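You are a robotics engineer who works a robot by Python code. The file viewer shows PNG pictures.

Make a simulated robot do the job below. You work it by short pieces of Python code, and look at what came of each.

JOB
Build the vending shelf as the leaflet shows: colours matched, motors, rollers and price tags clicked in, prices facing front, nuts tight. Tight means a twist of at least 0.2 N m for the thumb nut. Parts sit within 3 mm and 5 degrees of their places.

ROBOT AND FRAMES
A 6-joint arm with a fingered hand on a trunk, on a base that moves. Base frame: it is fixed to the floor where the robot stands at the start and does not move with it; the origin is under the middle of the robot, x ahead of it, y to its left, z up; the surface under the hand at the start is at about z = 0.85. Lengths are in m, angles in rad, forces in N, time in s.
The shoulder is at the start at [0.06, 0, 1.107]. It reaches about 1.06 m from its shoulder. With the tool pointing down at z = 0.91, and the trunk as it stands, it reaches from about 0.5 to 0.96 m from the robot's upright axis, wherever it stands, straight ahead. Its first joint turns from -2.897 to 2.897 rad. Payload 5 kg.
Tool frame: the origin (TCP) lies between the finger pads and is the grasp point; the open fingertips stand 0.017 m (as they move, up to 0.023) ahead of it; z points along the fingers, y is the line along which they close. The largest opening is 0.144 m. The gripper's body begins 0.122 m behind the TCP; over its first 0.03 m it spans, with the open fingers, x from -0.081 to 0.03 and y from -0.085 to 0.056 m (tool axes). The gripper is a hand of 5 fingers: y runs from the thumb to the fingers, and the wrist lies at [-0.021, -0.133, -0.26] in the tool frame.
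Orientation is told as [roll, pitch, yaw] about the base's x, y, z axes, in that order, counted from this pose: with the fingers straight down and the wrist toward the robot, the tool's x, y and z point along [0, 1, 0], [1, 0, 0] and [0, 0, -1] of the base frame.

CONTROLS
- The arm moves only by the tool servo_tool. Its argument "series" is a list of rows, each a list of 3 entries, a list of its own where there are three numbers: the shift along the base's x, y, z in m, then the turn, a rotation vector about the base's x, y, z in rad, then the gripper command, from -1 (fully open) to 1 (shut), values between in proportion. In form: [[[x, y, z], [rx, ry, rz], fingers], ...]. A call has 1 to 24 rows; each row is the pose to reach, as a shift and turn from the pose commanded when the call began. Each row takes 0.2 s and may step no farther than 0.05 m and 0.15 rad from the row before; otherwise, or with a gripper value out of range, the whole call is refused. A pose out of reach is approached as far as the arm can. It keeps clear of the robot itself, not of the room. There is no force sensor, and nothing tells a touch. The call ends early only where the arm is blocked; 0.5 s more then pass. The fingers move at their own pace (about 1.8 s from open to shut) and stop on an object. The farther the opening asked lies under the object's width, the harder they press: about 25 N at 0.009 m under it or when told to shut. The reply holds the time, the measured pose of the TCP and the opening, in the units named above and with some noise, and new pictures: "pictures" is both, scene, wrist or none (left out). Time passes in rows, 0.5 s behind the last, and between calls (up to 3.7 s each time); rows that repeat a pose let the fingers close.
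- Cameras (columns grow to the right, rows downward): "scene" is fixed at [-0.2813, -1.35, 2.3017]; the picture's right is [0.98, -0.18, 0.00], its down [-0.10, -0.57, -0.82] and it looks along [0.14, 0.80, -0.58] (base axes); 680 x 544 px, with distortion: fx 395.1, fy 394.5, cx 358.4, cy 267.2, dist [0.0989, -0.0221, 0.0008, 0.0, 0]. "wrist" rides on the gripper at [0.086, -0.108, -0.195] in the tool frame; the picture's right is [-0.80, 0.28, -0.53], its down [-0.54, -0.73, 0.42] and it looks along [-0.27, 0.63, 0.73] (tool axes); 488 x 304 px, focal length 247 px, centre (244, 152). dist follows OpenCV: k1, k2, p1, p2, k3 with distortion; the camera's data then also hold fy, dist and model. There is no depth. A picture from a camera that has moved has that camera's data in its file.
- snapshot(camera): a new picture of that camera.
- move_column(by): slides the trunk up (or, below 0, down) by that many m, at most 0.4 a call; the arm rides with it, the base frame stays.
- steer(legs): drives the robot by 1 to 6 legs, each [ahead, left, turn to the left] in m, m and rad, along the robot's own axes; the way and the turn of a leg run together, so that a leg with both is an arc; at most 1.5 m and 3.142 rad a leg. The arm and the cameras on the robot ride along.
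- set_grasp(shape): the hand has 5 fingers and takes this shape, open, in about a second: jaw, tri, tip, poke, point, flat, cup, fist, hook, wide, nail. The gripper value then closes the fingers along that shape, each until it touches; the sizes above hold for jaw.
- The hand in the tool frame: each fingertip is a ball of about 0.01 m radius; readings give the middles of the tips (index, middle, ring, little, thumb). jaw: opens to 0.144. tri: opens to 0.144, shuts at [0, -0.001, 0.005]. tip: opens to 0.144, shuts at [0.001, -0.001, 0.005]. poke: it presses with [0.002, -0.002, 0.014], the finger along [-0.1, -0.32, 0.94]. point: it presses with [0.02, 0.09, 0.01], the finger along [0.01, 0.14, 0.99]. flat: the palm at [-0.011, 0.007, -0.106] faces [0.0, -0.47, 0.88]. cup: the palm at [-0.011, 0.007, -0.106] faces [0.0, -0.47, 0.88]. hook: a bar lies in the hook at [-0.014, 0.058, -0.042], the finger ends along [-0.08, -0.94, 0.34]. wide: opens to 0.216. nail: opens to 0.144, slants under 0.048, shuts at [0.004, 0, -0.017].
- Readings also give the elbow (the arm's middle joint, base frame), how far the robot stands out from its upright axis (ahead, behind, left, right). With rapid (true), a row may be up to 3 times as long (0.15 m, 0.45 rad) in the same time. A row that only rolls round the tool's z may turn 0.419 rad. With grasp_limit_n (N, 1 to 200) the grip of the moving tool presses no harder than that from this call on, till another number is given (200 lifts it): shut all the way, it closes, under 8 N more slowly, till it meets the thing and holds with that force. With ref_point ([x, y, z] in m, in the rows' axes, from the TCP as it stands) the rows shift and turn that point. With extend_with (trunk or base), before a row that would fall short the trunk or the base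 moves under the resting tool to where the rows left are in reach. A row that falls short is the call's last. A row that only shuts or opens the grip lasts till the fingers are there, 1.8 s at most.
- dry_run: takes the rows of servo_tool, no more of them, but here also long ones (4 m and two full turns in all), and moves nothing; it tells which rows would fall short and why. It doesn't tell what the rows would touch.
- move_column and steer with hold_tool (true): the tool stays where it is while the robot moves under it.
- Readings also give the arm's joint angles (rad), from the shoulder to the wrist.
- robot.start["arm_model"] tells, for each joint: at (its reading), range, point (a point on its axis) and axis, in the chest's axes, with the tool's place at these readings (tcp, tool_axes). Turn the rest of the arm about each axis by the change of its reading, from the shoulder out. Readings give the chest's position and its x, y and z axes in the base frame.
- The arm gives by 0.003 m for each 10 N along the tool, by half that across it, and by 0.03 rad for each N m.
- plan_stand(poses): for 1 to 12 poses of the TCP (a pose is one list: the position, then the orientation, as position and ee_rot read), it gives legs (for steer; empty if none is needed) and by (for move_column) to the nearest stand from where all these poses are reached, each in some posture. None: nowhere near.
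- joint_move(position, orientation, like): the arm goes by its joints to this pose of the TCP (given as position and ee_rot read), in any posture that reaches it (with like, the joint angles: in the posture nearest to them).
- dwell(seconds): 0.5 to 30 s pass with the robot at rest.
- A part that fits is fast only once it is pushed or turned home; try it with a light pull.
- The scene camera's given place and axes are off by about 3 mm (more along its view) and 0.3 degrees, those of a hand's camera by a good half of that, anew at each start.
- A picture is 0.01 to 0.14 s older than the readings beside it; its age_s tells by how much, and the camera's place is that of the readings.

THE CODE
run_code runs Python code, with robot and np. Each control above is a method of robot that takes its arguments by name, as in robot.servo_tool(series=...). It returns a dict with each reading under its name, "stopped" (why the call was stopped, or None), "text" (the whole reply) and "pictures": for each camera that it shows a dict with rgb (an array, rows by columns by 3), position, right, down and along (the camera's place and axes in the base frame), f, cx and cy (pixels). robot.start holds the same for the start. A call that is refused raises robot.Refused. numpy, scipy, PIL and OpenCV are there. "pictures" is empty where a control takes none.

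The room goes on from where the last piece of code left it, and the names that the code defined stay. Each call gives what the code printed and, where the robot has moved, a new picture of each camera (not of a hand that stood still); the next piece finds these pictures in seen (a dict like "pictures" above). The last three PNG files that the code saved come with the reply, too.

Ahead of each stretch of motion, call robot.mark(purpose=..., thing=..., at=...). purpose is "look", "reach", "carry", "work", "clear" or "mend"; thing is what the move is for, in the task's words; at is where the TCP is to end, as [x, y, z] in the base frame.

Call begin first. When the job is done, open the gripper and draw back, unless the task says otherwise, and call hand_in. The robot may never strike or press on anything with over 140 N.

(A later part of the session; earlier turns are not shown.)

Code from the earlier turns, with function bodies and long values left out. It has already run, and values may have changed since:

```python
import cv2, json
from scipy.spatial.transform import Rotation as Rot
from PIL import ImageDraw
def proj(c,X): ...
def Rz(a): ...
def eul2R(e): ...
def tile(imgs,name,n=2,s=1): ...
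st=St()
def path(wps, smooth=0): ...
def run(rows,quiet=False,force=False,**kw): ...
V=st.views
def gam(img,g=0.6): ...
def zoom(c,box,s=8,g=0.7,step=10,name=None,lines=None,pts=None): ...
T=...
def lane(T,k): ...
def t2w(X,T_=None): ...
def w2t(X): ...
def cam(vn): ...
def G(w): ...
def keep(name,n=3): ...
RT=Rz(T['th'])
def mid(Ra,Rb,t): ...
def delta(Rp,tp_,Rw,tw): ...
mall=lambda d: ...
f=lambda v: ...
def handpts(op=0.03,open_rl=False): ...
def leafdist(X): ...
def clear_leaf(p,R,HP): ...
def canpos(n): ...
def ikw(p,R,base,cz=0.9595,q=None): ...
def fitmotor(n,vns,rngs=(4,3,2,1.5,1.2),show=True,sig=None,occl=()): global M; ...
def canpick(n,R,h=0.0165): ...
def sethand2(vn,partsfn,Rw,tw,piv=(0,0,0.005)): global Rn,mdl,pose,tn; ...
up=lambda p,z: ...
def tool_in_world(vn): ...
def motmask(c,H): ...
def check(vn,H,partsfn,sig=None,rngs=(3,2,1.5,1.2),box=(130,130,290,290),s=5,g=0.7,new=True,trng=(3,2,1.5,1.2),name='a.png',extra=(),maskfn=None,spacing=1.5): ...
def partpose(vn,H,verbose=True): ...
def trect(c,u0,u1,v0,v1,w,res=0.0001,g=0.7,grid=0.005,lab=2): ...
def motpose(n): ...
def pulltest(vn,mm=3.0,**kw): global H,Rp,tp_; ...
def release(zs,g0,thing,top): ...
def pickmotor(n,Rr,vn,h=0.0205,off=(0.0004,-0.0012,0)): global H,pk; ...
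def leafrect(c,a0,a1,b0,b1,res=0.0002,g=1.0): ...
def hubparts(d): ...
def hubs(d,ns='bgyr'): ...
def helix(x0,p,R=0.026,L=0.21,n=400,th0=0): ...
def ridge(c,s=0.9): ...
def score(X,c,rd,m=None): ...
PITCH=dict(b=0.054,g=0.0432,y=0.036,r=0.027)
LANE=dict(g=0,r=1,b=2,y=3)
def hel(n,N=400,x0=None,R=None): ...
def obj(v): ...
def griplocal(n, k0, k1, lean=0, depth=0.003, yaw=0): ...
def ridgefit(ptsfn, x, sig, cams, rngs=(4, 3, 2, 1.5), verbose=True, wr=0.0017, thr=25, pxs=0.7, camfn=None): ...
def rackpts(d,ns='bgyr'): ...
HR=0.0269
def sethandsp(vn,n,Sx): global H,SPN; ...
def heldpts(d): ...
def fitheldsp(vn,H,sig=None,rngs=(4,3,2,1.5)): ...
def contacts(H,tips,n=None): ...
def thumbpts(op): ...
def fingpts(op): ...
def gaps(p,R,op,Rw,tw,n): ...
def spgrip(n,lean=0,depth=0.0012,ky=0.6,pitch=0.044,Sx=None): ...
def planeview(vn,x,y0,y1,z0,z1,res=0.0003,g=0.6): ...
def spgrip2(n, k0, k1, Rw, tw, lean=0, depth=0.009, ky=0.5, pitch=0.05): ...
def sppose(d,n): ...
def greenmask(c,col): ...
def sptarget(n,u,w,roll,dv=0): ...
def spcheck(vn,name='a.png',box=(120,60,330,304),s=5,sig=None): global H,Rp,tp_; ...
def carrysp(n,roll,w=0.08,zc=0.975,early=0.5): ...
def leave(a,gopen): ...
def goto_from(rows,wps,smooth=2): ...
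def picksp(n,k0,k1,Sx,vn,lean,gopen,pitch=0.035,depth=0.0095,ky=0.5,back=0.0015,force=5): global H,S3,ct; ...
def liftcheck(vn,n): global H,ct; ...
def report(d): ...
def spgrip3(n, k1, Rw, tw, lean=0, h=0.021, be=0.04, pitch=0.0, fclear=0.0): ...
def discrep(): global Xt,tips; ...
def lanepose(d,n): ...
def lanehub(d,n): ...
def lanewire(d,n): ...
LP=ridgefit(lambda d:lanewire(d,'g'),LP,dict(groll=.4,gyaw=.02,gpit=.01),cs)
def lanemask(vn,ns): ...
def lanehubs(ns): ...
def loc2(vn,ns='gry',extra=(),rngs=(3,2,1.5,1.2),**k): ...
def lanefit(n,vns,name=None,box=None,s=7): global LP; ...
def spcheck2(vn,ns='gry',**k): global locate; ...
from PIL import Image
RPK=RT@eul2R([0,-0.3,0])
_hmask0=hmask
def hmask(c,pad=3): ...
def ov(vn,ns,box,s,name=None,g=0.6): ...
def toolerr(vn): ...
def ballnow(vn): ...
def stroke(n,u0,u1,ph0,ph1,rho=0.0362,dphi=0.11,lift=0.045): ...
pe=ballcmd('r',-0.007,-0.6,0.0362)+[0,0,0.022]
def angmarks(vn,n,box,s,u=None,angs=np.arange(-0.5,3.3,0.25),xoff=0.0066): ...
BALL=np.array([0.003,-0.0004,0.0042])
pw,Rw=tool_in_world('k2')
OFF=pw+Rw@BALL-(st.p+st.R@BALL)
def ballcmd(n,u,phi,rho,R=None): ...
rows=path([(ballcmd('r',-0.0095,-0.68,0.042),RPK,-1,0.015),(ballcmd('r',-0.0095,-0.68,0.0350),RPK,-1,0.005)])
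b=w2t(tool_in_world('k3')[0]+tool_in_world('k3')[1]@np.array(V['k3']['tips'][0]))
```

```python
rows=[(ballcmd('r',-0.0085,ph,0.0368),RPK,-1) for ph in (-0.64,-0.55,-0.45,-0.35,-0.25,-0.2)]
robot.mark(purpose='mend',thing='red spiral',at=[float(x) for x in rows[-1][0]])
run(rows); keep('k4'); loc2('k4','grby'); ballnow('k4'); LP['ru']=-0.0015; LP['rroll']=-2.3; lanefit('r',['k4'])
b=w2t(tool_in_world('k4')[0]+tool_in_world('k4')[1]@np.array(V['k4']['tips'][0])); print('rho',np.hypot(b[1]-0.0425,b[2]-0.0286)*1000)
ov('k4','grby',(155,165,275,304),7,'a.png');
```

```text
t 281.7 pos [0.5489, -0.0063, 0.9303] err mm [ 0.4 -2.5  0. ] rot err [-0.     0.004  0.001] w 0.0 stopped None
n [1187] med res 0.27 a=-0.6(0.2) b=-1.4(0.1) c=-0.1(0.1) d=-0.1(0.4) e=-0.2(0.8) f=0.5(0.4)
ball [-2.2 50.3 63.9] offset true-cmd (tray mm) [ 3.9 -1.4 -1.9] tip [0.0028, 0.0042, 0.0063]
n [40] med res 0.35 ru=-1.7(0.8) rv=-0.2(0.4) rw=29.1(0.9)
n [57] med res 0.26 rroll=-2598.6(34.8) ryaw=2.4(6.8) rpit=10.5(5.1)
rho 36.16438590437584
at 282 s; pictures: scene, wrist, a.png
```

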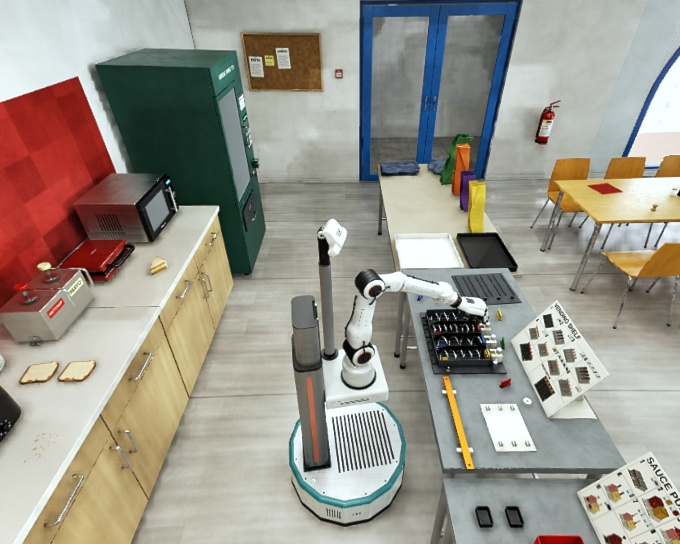

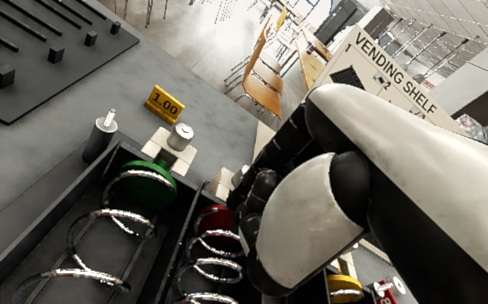

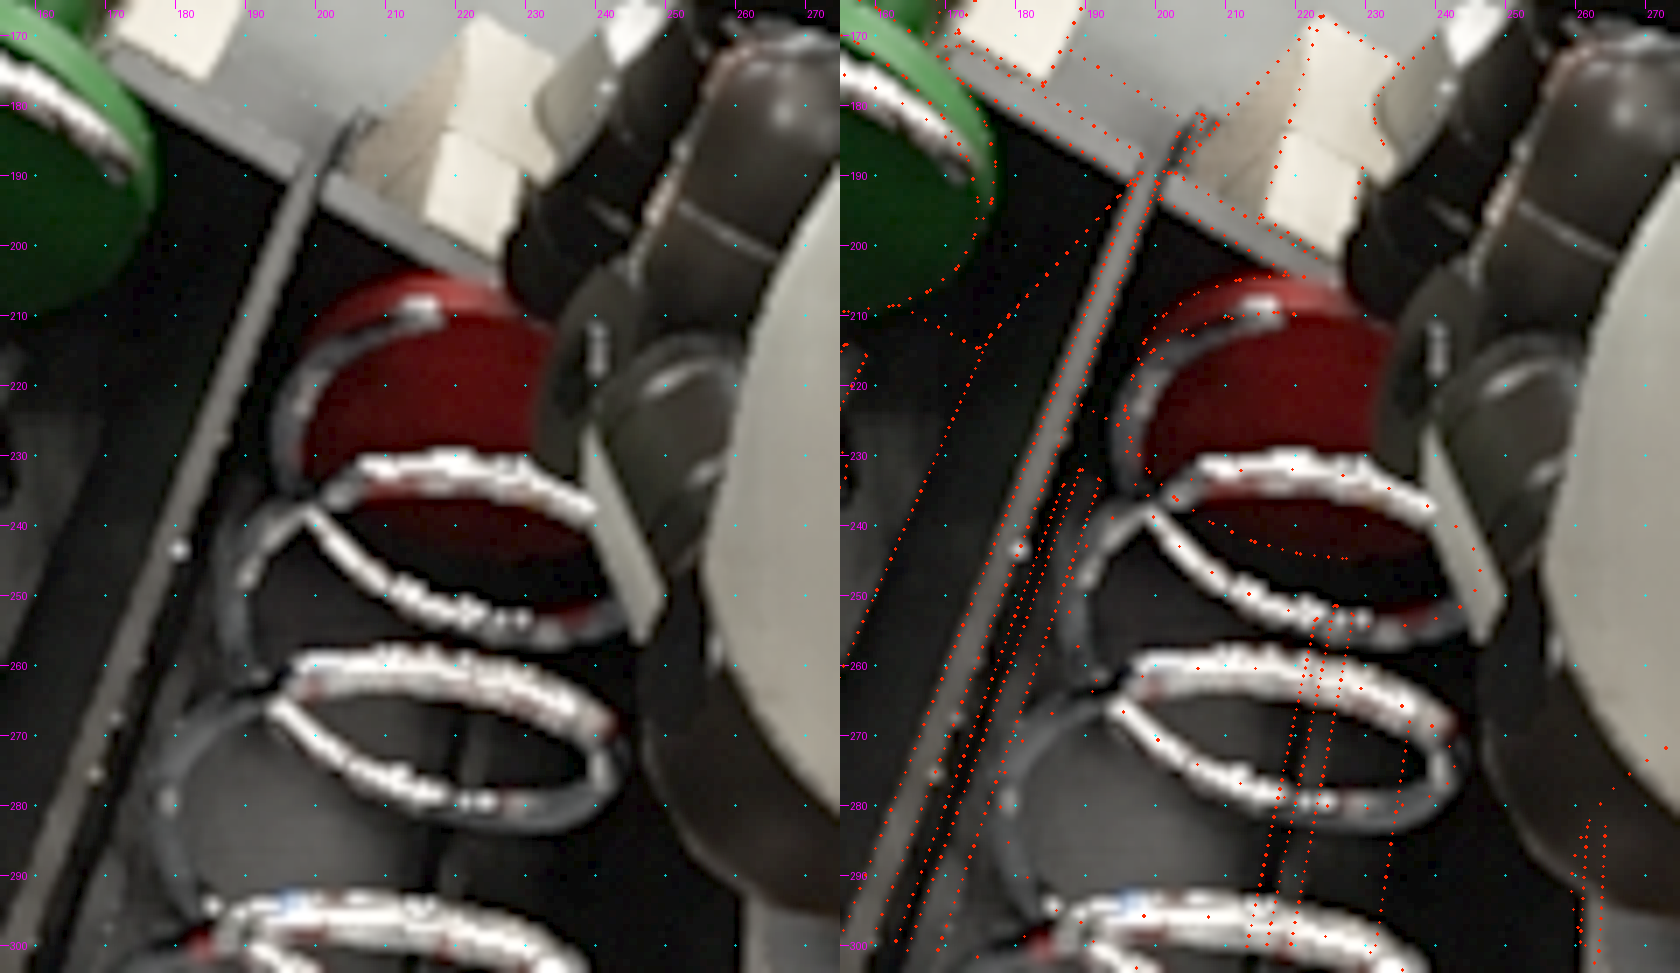

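```python
RCK=RT@eul2R([0,-0.35,0])
hov=t2w([-0.188,0.137,0.112])
rows=path([(st.p+[0,0,0.012],None,-1,0.012),(st.p+RT@np.array([-0.03,0.015,0.04]),None,-1,0.04),(hov,RCK,-1,0.045)],1)
robot.mark(purpose='mend',thing='green spiral',at=[float(x) for x in hov])
run(rows)
r=robot.set_grasp(shape='tip'); st.r=r; st.g=-1; print(r['fingertips'],r['gripper_width'])
keep('k5')
Image.fromarray(gam(V['k5']['rgb'],0.7)).resize((488*3,304*3),Image.BICUBIC).save('b.png')
```

```text
t 283.7 pos [0.3826, 0.1063, 0.9721] err mm [ 0.5 -3.2 -0.2] rot err [ 0.002 -0.002 -0.002] w 0.0 stopped None
[[-0.0002, 0.0757, 0.0053], [-0.0132, -0.0052, -0.0666], [-0.0348, -0.0094, -0.0783], [-0.0522, -0.0121, -0.0881], [-0.0007, -0.0791, 0.0038]] 0.1359
at 285 s; pictures: scene, wrist, b.png
```

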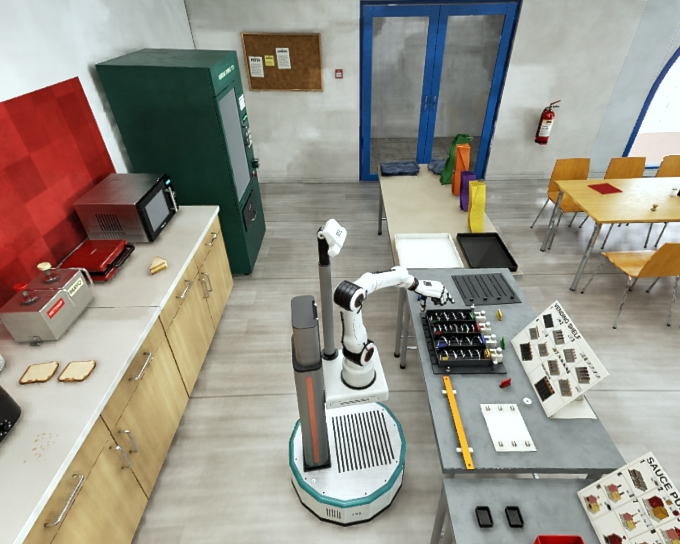

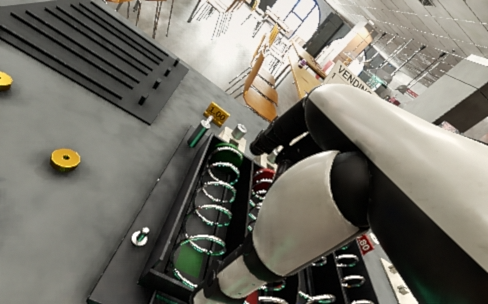

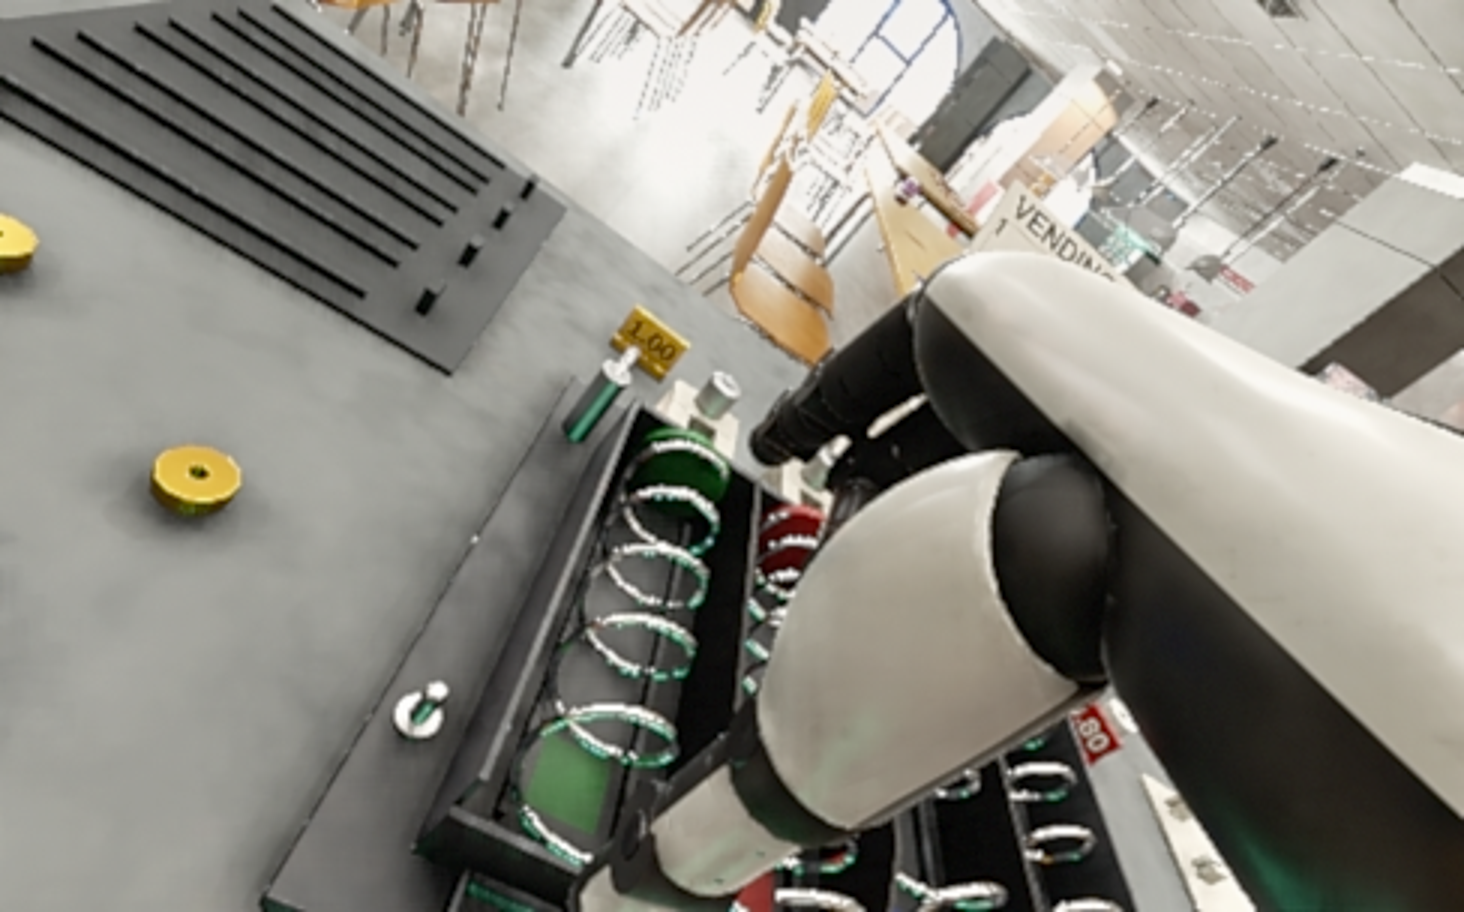

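```python
_hmask1=hmask
def hmask(c,pad=3):
    tips=np.array(c.get('tips',robot.start['fingertips']))
    if tips[1,2]<-0.04 and tips[4,2]>-0.03:  # tip shape: index and thumb only
        c=dict(c); t=tips.copy(); t[1]=t[0]; t[2]=t[0]; c['tips']=t
        m=_hmask0(c,0); op=np.clip((-tips[4,1]-0.011)/0.072,0,1)
        cv2.fillPoly(m,[np.array([(272,155),(305,128),(340,150),(275,185)],np.int32)],1)
        return cv2.dilate(m,np.ones((2*pad+1,2*pad+1),np.uint8))
    return _hmask1(c,pad)
LP['groll']=-0.75; LP['gw']=0.0284; LP['gu']=-0.0048
loc2('k5','grby'); LP0=dict(LP); lanefit('g',['k5','k2','k3','k4']); 
def wirept(n,k,th,d=None):
    d=d or LP; Rl,tl=lanepose({**d,n+'roll':0},n); a=th+d[n+'roll']
    return tl+Rl@np.array([-d['x0']-PITCH[n]*(k+a/2/np.pi),-HR*np.cos(th),HR*np.sin(th)])
print((w2t(wirept('g',4,1.95))*1000).round(1))
pw,Rw=tool_in_world('k5'); OFF=pw-st.p; print((RT.T@OFF*1000).round(1))
RCK=RT@Rz(0.17)@eul2R([0,-0.33,0]); PIN=np.array([0.0,0,0.0042])
p0=wirept('g',4,1.95)-RCK@PIN-OFF
rows=path([(p0+[0,0,0.045],mid(st.R,RCK),G(0.014),0.008),(p0+[0,0,0.022],RCK,G(0.014),0.005)])
rows=[(p,R,G(0.014)) for p,R,g in rows]
robot.mark(purpose='mend',thing='green spiral',at=[float(x) for x in p0])
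run(rows,grasp_limit_n=30); keep('k6'); print(st.r['fingertips'])
loc2('k6','grby'); lanefit('g',['k6','k5']); ov('k6','grby',(150,130,310,304),5,'a.png');
```

```text
n [658] med res 0.31 a=-0.3(0.2) b=0.6(0.2) c=0.6(0.3) d=0.3(0.7) e=0.3(0.8) f=-0.7(0.5)
n [47, 122, 133, 134] med res 0.25 gu=-5.6(0.4) gv=1.0(0.1) gw=28.8(0.4)
n [223, 78, 66, 68] med res 0.25 groll=-837.2(10.7) gyaw=-10.2(1.3) gpit=6.3(1.3)
[-192.   140.4   52.7]
[-1.1 -1.9 -1. ]
Traceback (most recent call last):
  File "code182", line 19, in <module>
    rows=path([(p0+[0,0,0.045],mid(st.R,RCK),G(0.014),0.008),(p0+[0,0,0.022],RCK,G(0.014),0.005)])
                               ~~~^^^^^^^^^^
TypeError: mid() missing 1 required positional argument: 't'
at 285 s; pictures: none, as the robot has not moved
```

```python
rows=path([(p0+[0,0,0.045],mid(st.R,RCK,0.7),G(0.014),0.006),(p0+[0,0,0.022],RCK,G(0.014),0.005)])
rows=[(p,R,G(0.014)) for p,R,g in rows]; print(len(rows))
robot.mark(purpose='mend',thing='green spiral',at=[float(x) for x in p0])
run(rows,grasp_limit_n=30); keep('k6'); print(st.r['fingertips'])
loc2('k6','grby'); lanefit('g',['k6','k5']); ov('k6','grby',(150,130,310,304),5,'a.png');
```

```text
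7
t 286.6 pos [0.379, 0.113, 0.9418] err mm [ 0.4 -2.2  1.8] rot err [-0.004 -0.    -0.002] w 0.0238 stopped None
[[0.0005, 0.019, 0.0056], [-0.0132, -0.0052, -0.0666], [-0.0348, -0.0094, -0.0783], [-0.0522, -0.0121, -0.0881], [0.0, -0.0263, 0.0034]]
n [665] med res 0.25 a=-0.8(0.2) b=-0.0(0.2) c=-1.1(0.3) d=-1.5(0.7) e=-0.1(0.8) f=0.1(0.5)
n [22, 49] med res 0.27 gu=-5.3(1.3) gv=0.9(0.3) gw=28.9(0.7)
n [86, 224] med res 0.25 groll=-833.0(44.3) gyaw=-8.6(1.3) gpit=9.7(2.5)
at 287 s; pictures: scene, wrist, a.png
```

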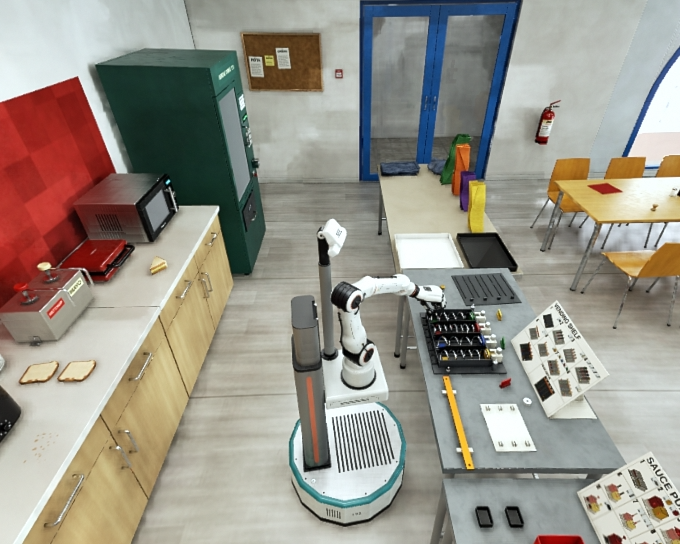

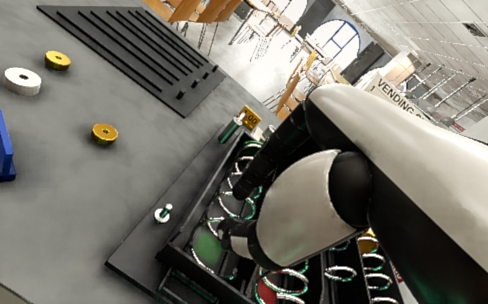

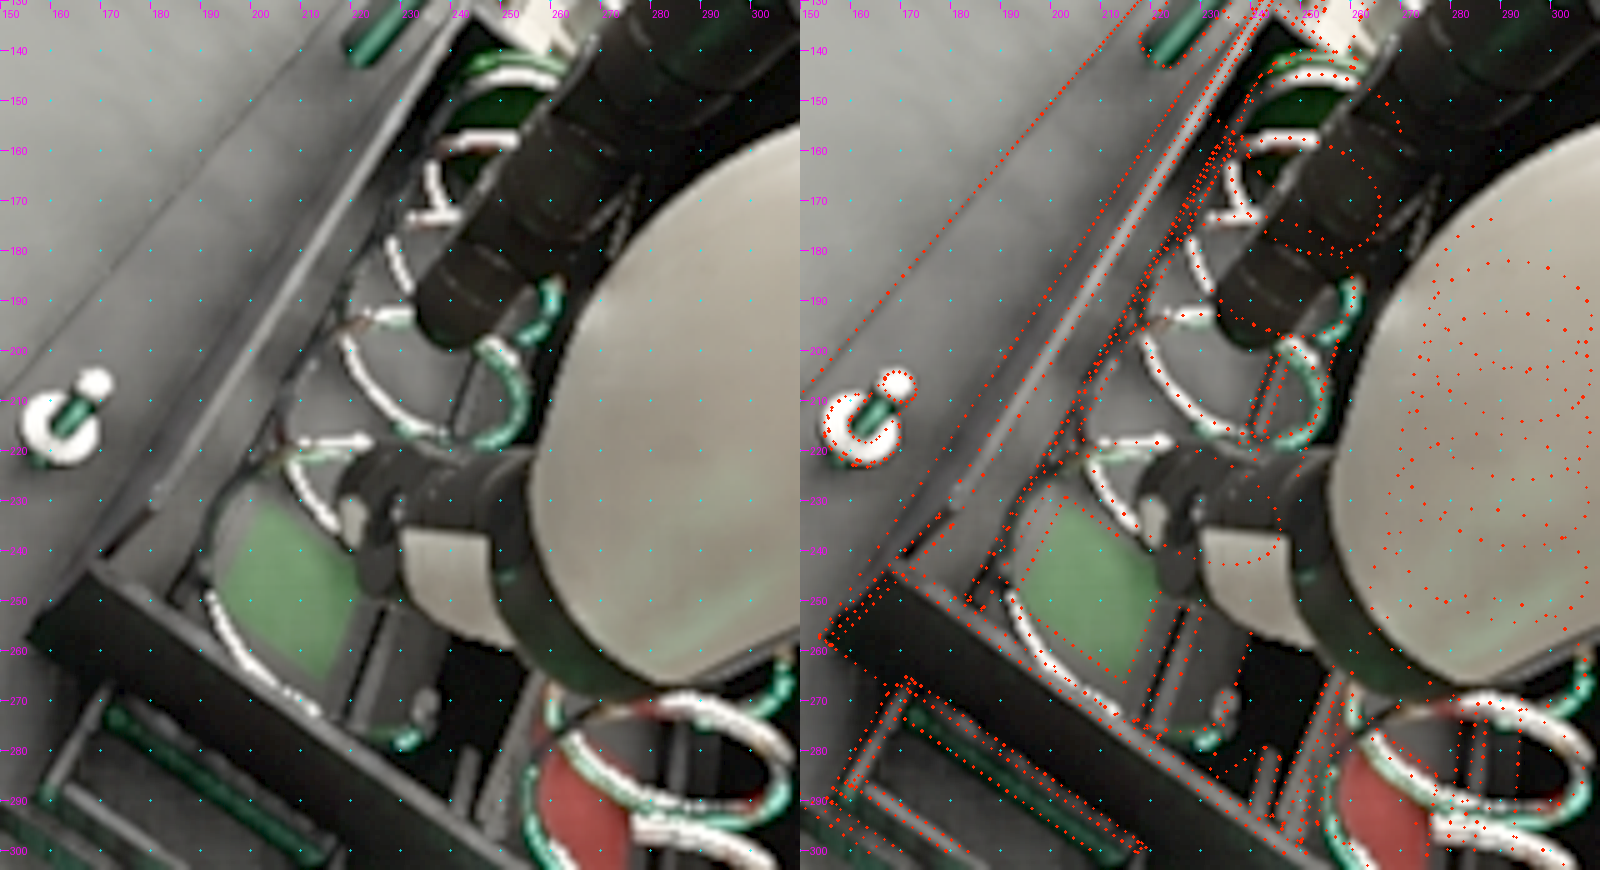

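```python
def endang(vn,n,px,xoff=0.222):
    c=cam(vn); Rl,tl=lanepose({**LP,n+'roll':0},n); a=np.linspace(-1.2,3.5,941)
    X=np.array([tl+Rl@[-xoff,-HR*np.cos(t),HR*np.sin(t)] for t in a]); d=np.linalg.norm(proj(c,X)-px,axis=1); k=d.argmin(); print('roll %.3f  miss %.1f px'%(-a[k],d[k])); return -a[k]
endang('k6','g',(235.2,269.5))
pw,Rw=tool_in_world('k6'); OFF=pw-st.p; print((RT.T@OFF*1000).round(1))
PIN=np.array([0.0003,0,0.0042])
p0=wirept('g',4,1.95)-RCK@PIN-OFF
rows=path([(p0,RCK,G(0.014),0.007)]); rows+=[(p0,RCK,G(0.014)),(p0,RCK,1),(p0,RCK,1)]
robot.mark(purpose='mend',thing='green spiral',at=[float(x) for x in p0])
run(rows,grasp_limit_n=5); keep('k7'); print(st.r['fingertips'])
loc2('k7','grby'); ballnow('k7'); lanefit('g',['k7']); print((w2t(wirept('g',4,1.95))*1000).round(1)); ov('k7','grby',(150,130,310,304),5,'a.png');
```

```text
roll -0.730  miss 0.7 px
[-1.9 -2.1  0. ]
t 289.4 pos [0.3786, 0.1123, 0.9164] err mm [-0.8 -2.2  0.1] rot err [-0.004 -0.    -0.002] w 0.0003 stopped None
[[0.0023, 0.0093, 0.0059], [-0.0121, -0.0066, -0.076], [-0.0357, -0.0102, -0.0874], [-0.0509, -0.0106, -0.0953], [-0.0008, -0.0106, 0.0037]]
n [657] med res 0.26 a=-0.5(0.2) b=-0.5(0.2) c=-1.6(0.3) d=-1.4(0.7) e=0.3(0.8) f=0.9(0.5)
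ball [-182.9  142.8   52.7] offset true-cmd (tray mm) [ 8.  -1.9  0.8] tip [0.0023, 0.0093, 0.0059]
n [23] med res 0.34 gu=-7.8(1.9) gv=-0.4(0.4) gw=28.6(0.9)
n [38] med res 0.28 groll=-1455.5(132.6) gyaw=-13.9(3.7) gpit=1.8(7.7)
[-189.9  139.7   53.3]
at 289 s; pictures: scene, wrist, a.png
```

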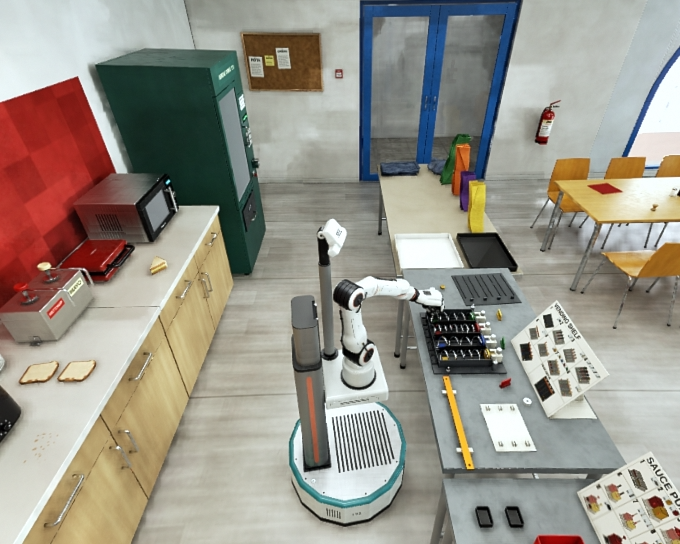

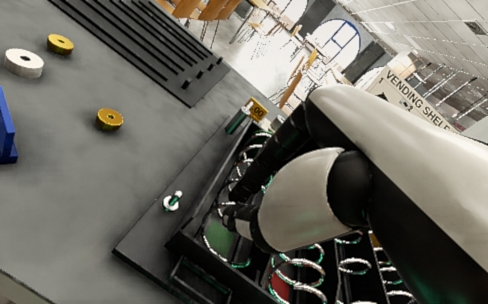

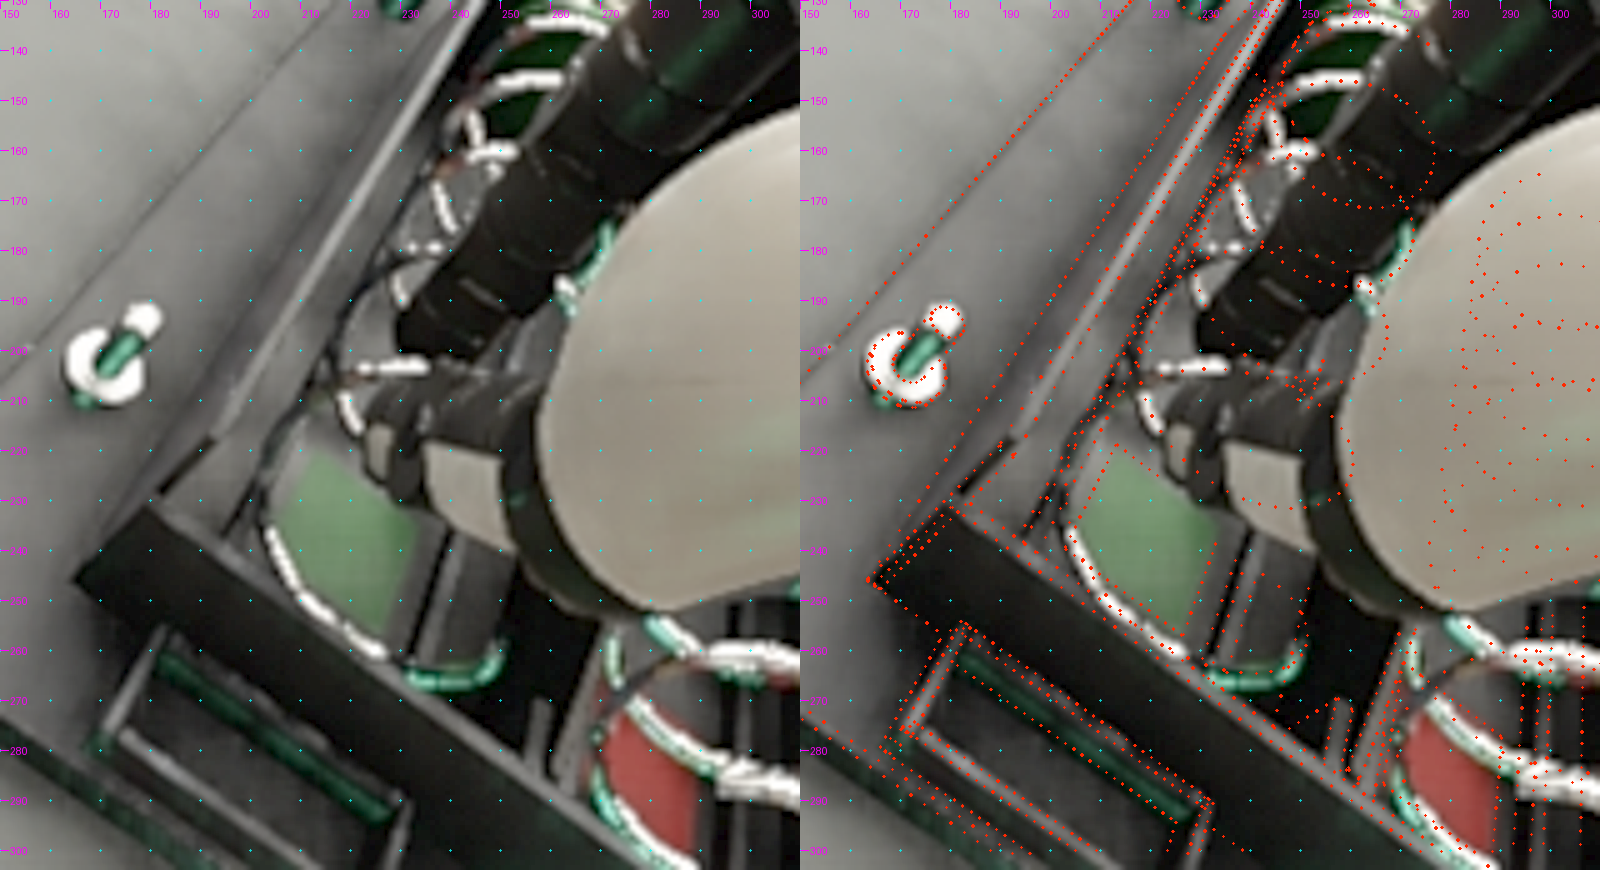

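```python
LP.update(gu=-0.0053,gv=0.0009,gw=0.0288,groll=-0.8,gyaw=-0.009,gpit=0.005)
endang('k7','g',(249,259.5))
def crank(th0,th1,du=0,dv=0,dw=0,step=0.16,g=1):
    N=max(1,int(np.ceil(abs(th1-th0)/step))); rows=[]
    for t in np.arange(1,N+1)/N:
        th=th0+(th1-th0)*t
        rows.append((st.p+RT@np.array([du*t,-HR*(np.cos(th)-np.cos(th0))+dv*t,HR*(np.sin(th)-np.sin(th0))+dw*t]),st.R,g))
    return rows
rows=crank(1.95,1.22,du=0.0045,dv=-0.002); rows.append(rows[-1])
robot.mark(purpose='mend',thing='green spiral',at=[float(x) for x in rows[-1][0]])
run(rows); keep('k8'); print(st.r['fingertips'])
LP.update(gu=-0.0018,gv=0.0,groll=-0.08,gyaw=0,gpit=0.0)
loc2('k8','grby'); ballnow('k8'); ov('k8','grby',(150,110,310,304),5,'a.png');
```

```text
roll -0.655  miss 1.2 px
t 290.8 pos [0.3808, 0.0903, 0.9168] err mm [-0.1 -2.6  0.2] rot err [-0.002 -0.    -0.002] w 0.0003 stopped None
[[0.0025, 0.0064, 0.0047], [-0.0117, -0.0042, -0.0812], [-0.0348, -0.0068, -0.0898], [-0.052, -0.0092, -0.0979], [0.0013, -0.007, 0.0033]]
n [726] med res 0.25 a=-0.8(0.1) b=0.1(0.1) c=-1.1(0.2) d=0.1(0.6) e=0.1(0.7) f=1.0(0.5)
ball [-181.2  122.6   53.1] offset true-cmd (tray mm) [ 5.2 -1.   1. ] tip [0.0025, 0.0064, 0.0047]
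at 291 s; pictures: scene, wrist, a.png
```

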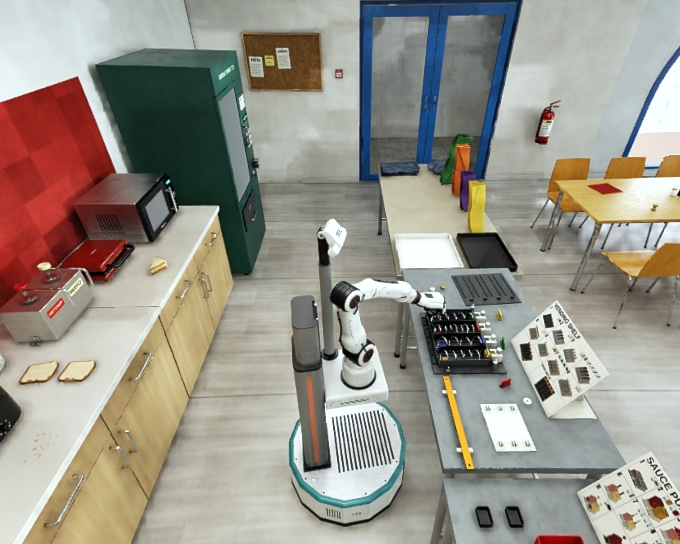

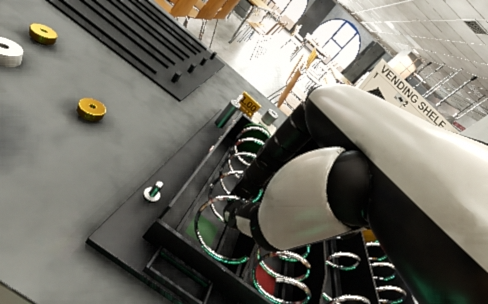

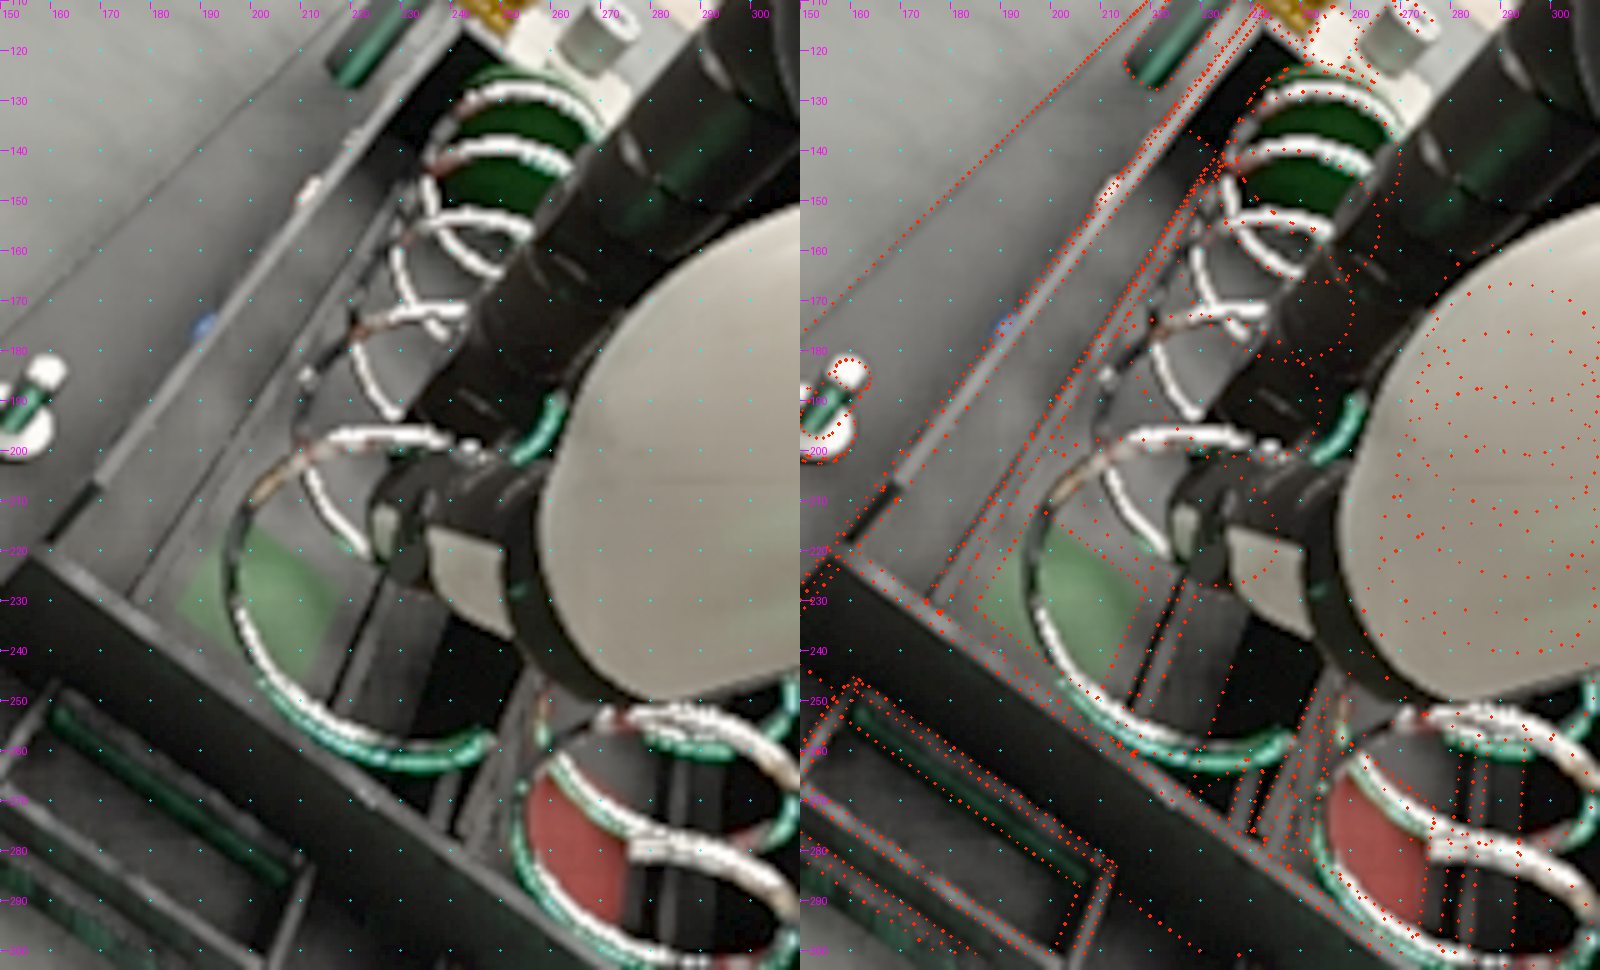

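```python
c=cam('k8'); c['mask']=hmask(c,1)
best=None
for r0 in (-0.7,-0.4):
    d=dict(LP); d.update(gu=-0.003,gv=0,gw=0.0288,groll=r0,gyaw=0.04,gpit=-0.03)
    d=ridgefit(lambda d:lanewire(d,'g'),d,{'groll':.5,'gyaw':.05,'gpit':.05,'gu':0.002},[c],rngs=(6,5,4,3,2,1.5))
LP=d; endang('k8','g',(247,258.5))
ov('k8','g',(170,110,290,284),6,'a.png');
```

```text
n [93] med res 0.26 groll=-577.8(110.4) gyaw=41.5(2.7) gpit=-40.1(4.9) gu=-3.1(1.0)
n [94] med res 0.29 groll=-258.4(46.1) gyaw=39.8(2.8) gpit=-39.1(5.0) gu=-0.7(0.8)
roll -0.150  miss 1.5 px
at 291 s; pictures: a.png
```

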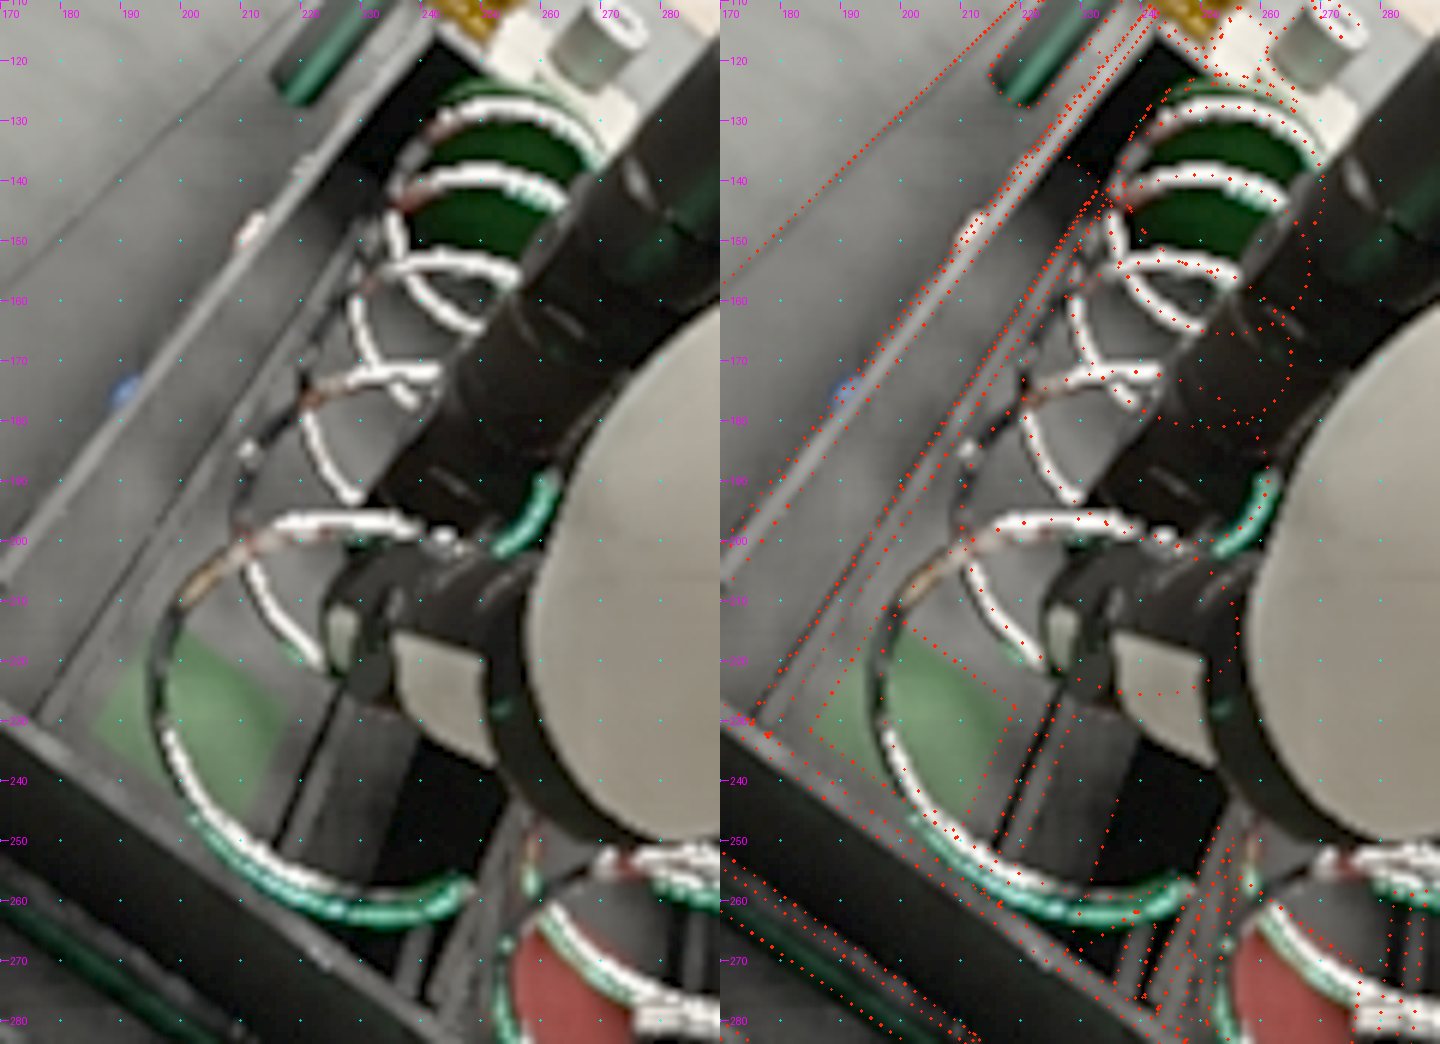

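```python
LP['groll']=-0.17; LP['gu']=-0.0012
Rp,tp_=lanepose(LP,'g'); Rw,tw=lanepose({**LP,'groll':0.0,'gyaw':0.0,'gpit':0.0},'g')
pc,Rc=delta(Rp,tp_,Rw,tw); print(RT.T@(pc-st.p)*1000, Rot.from_matrix(Rc@st.R.T).as_rotvec())
rows=path([(0.35*st.p+0.65*pc+[0,0,0.002],mid(st.R,Rc,0.8),1,0.004,0.08),(pc,Rc,1,0.004)]); rows.append(rows[-1])
robot.mark(purpose='mend',thing='green spiral',at=[float(x) for x in pc])
run(rows); keep('k9'); print(st.r['fingertips'])
LP.update(groll=-0.08,gyaw=0,gpit=0)
loc2('k9','grby'); c=cam('k9'); c['mask']=hmask(c,1)
LP=ridgefit(lambda d:lanewire(d,'g'),LP,{'groll':.2,'gyaw':.05,'gpit':.05,'gu':0.0007},[c],rngs=(6,5,4,3,2,1.5))
ov('k9','g',(170,110,290,284),6,'a.png');
```

```text
[-1.071   3.9668 -7.5357] [ 0.1639 -0.0597 -0.043 ]
t 291.9 pos [0.38, 0.0957, 0.9112] err mm [-0.4 -1.3  2.1] rot err [ 0.002  0.006 -0.   ] w 0.0015 stopped None
[[0.0033, 0.0067, 0.0047], [-0.0117, -0.0042, -0.0812], [-0.0348, -0.0068, -0.0898], [-0.052, -0.0092, -0.0979], [0.0013, -0.007, 0.0033]]
n [737] med res 0.26 a=-0.6(0.1) b=-1.1(0.2) c=0.4(0.2) d=-1.6(0.7) e=-0.4(0.7) f=-0.6(0.5)
n [80] med res 0.23 groll=8.3(127.1) gyaw=5.7(1.6) gpit=-10.4(4.6) gu=-1.3(0.6)
at 292 s; pictures: scene, wrist, a.png
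```

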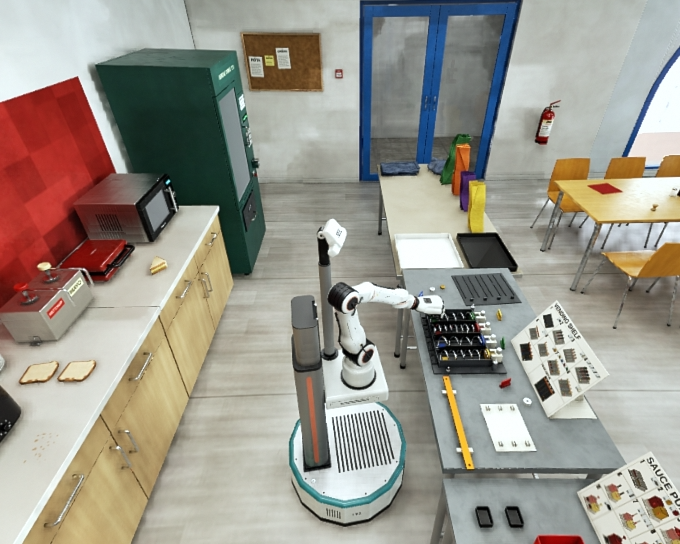

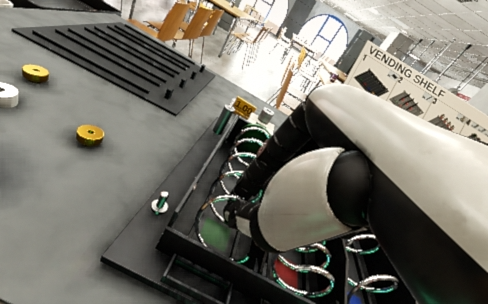

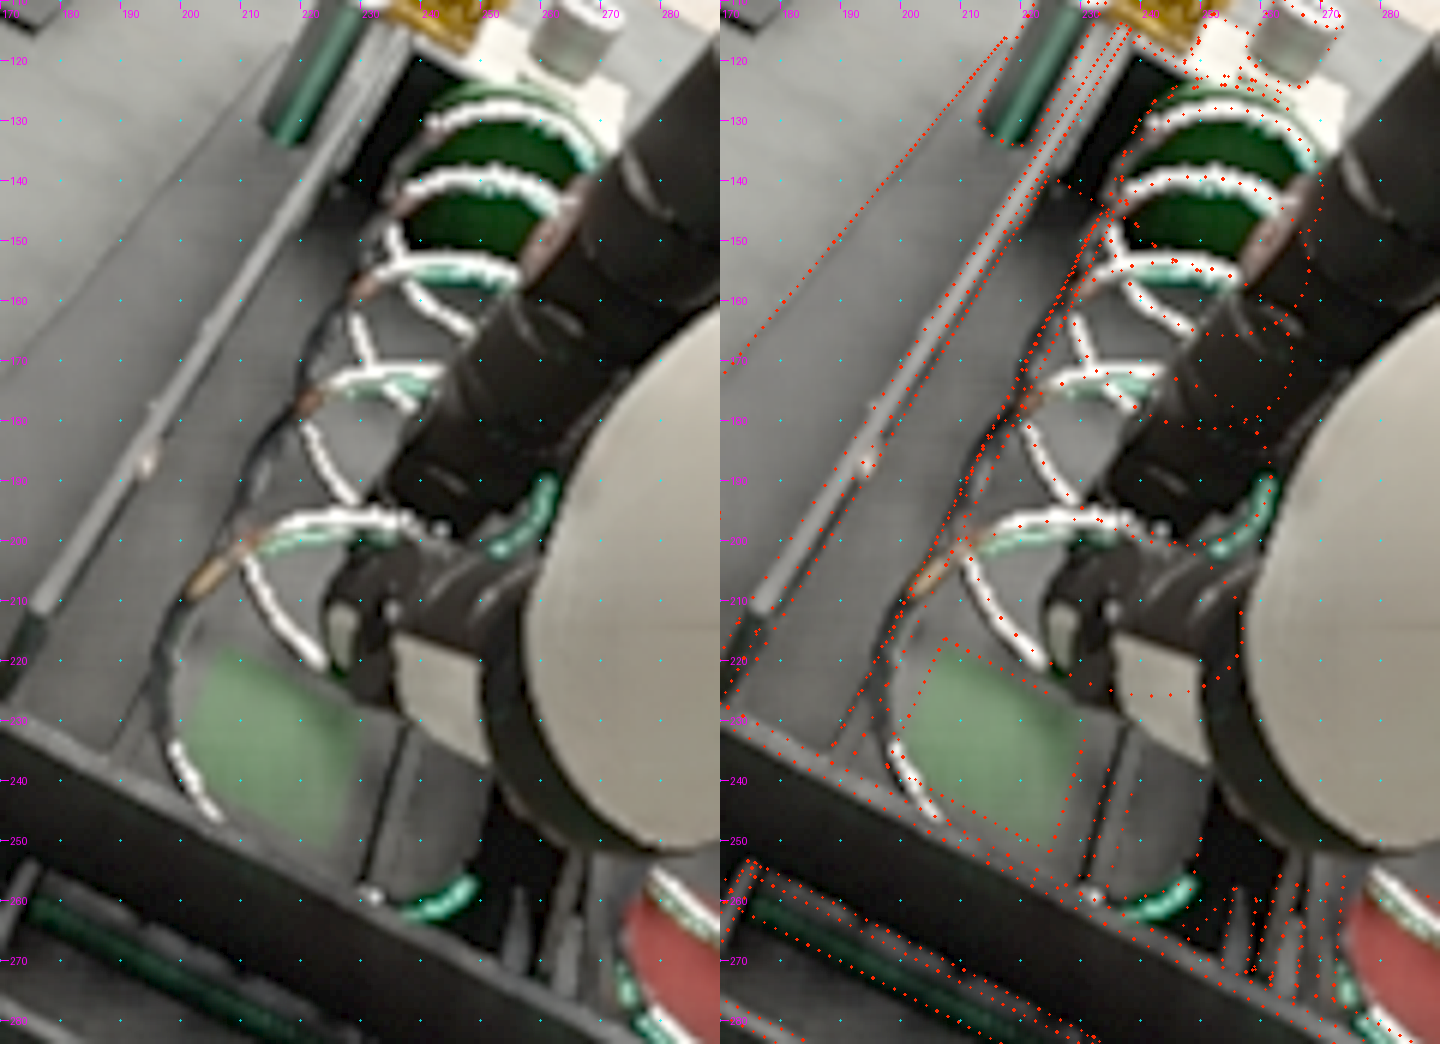

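```python
endang('k9','g',(247.3,258.2))
a=st.p+RT@np.array([0.0,0.0008,-0.002]); R=st.R
rows=[(a,R,1),(a,R,G(0.013)),(a,R,G(0.013))]+[(a+np.array([0,0,d]),R,G(0.013)) for d in (0.008,0.02,0.032)]
robot.mark(purpose='clear',thing='green spiral',at=[float(x) for x in rows[-1][0]])
run(rows); keep('k10'); print(st.r['fingertips'])
LP.update(groll=-0.05,gyaw=0,gpit=0)
loc2('k10','grby'); c=cam('k10'); c['mask']=hmask(c,1)
LP=ridgefit(lambda d:lanewire(d,'g'),LP,{'groll':.2,'gyaw':.05,'gpit':.05,'gu':0.0007},[c],rngs=(4,3,2,1.5))
ov('k10','grb',(170,120,400,304),4,'a.png');
```

```text
roll 0.065  miss 0.9 px
t 294.8 pos [0.3799, 0.0961, 0.9399] err mm [-0.6 -1.6  0.8] rot err [-0.     0.007  0.001] w 0.0133 stopped None
[[0.0014, 0.0158, 0.0063], [-0.0137, -0.0051, -0.0674], [-0.0349, -0.0103, -0.078], [-0.0508, -0.0126, -0.0871], [-0.0002, -0.0181, 0.0038]]
n [695] med res 0.25 a=-0.6(0.2) b=0.4(0.2) c=-1.1(0.2) d=-0.4(0.7) e=-0.2(0.7) f=-0.1(0.5)
n [109] med res 0.21 groll=-13.6(57.3) gyaw=-3.6(2.4) gpit=6.9(4.3) gu=-1.6(0.6)
at 295 s; pictures: scene, wrist, a.png
```

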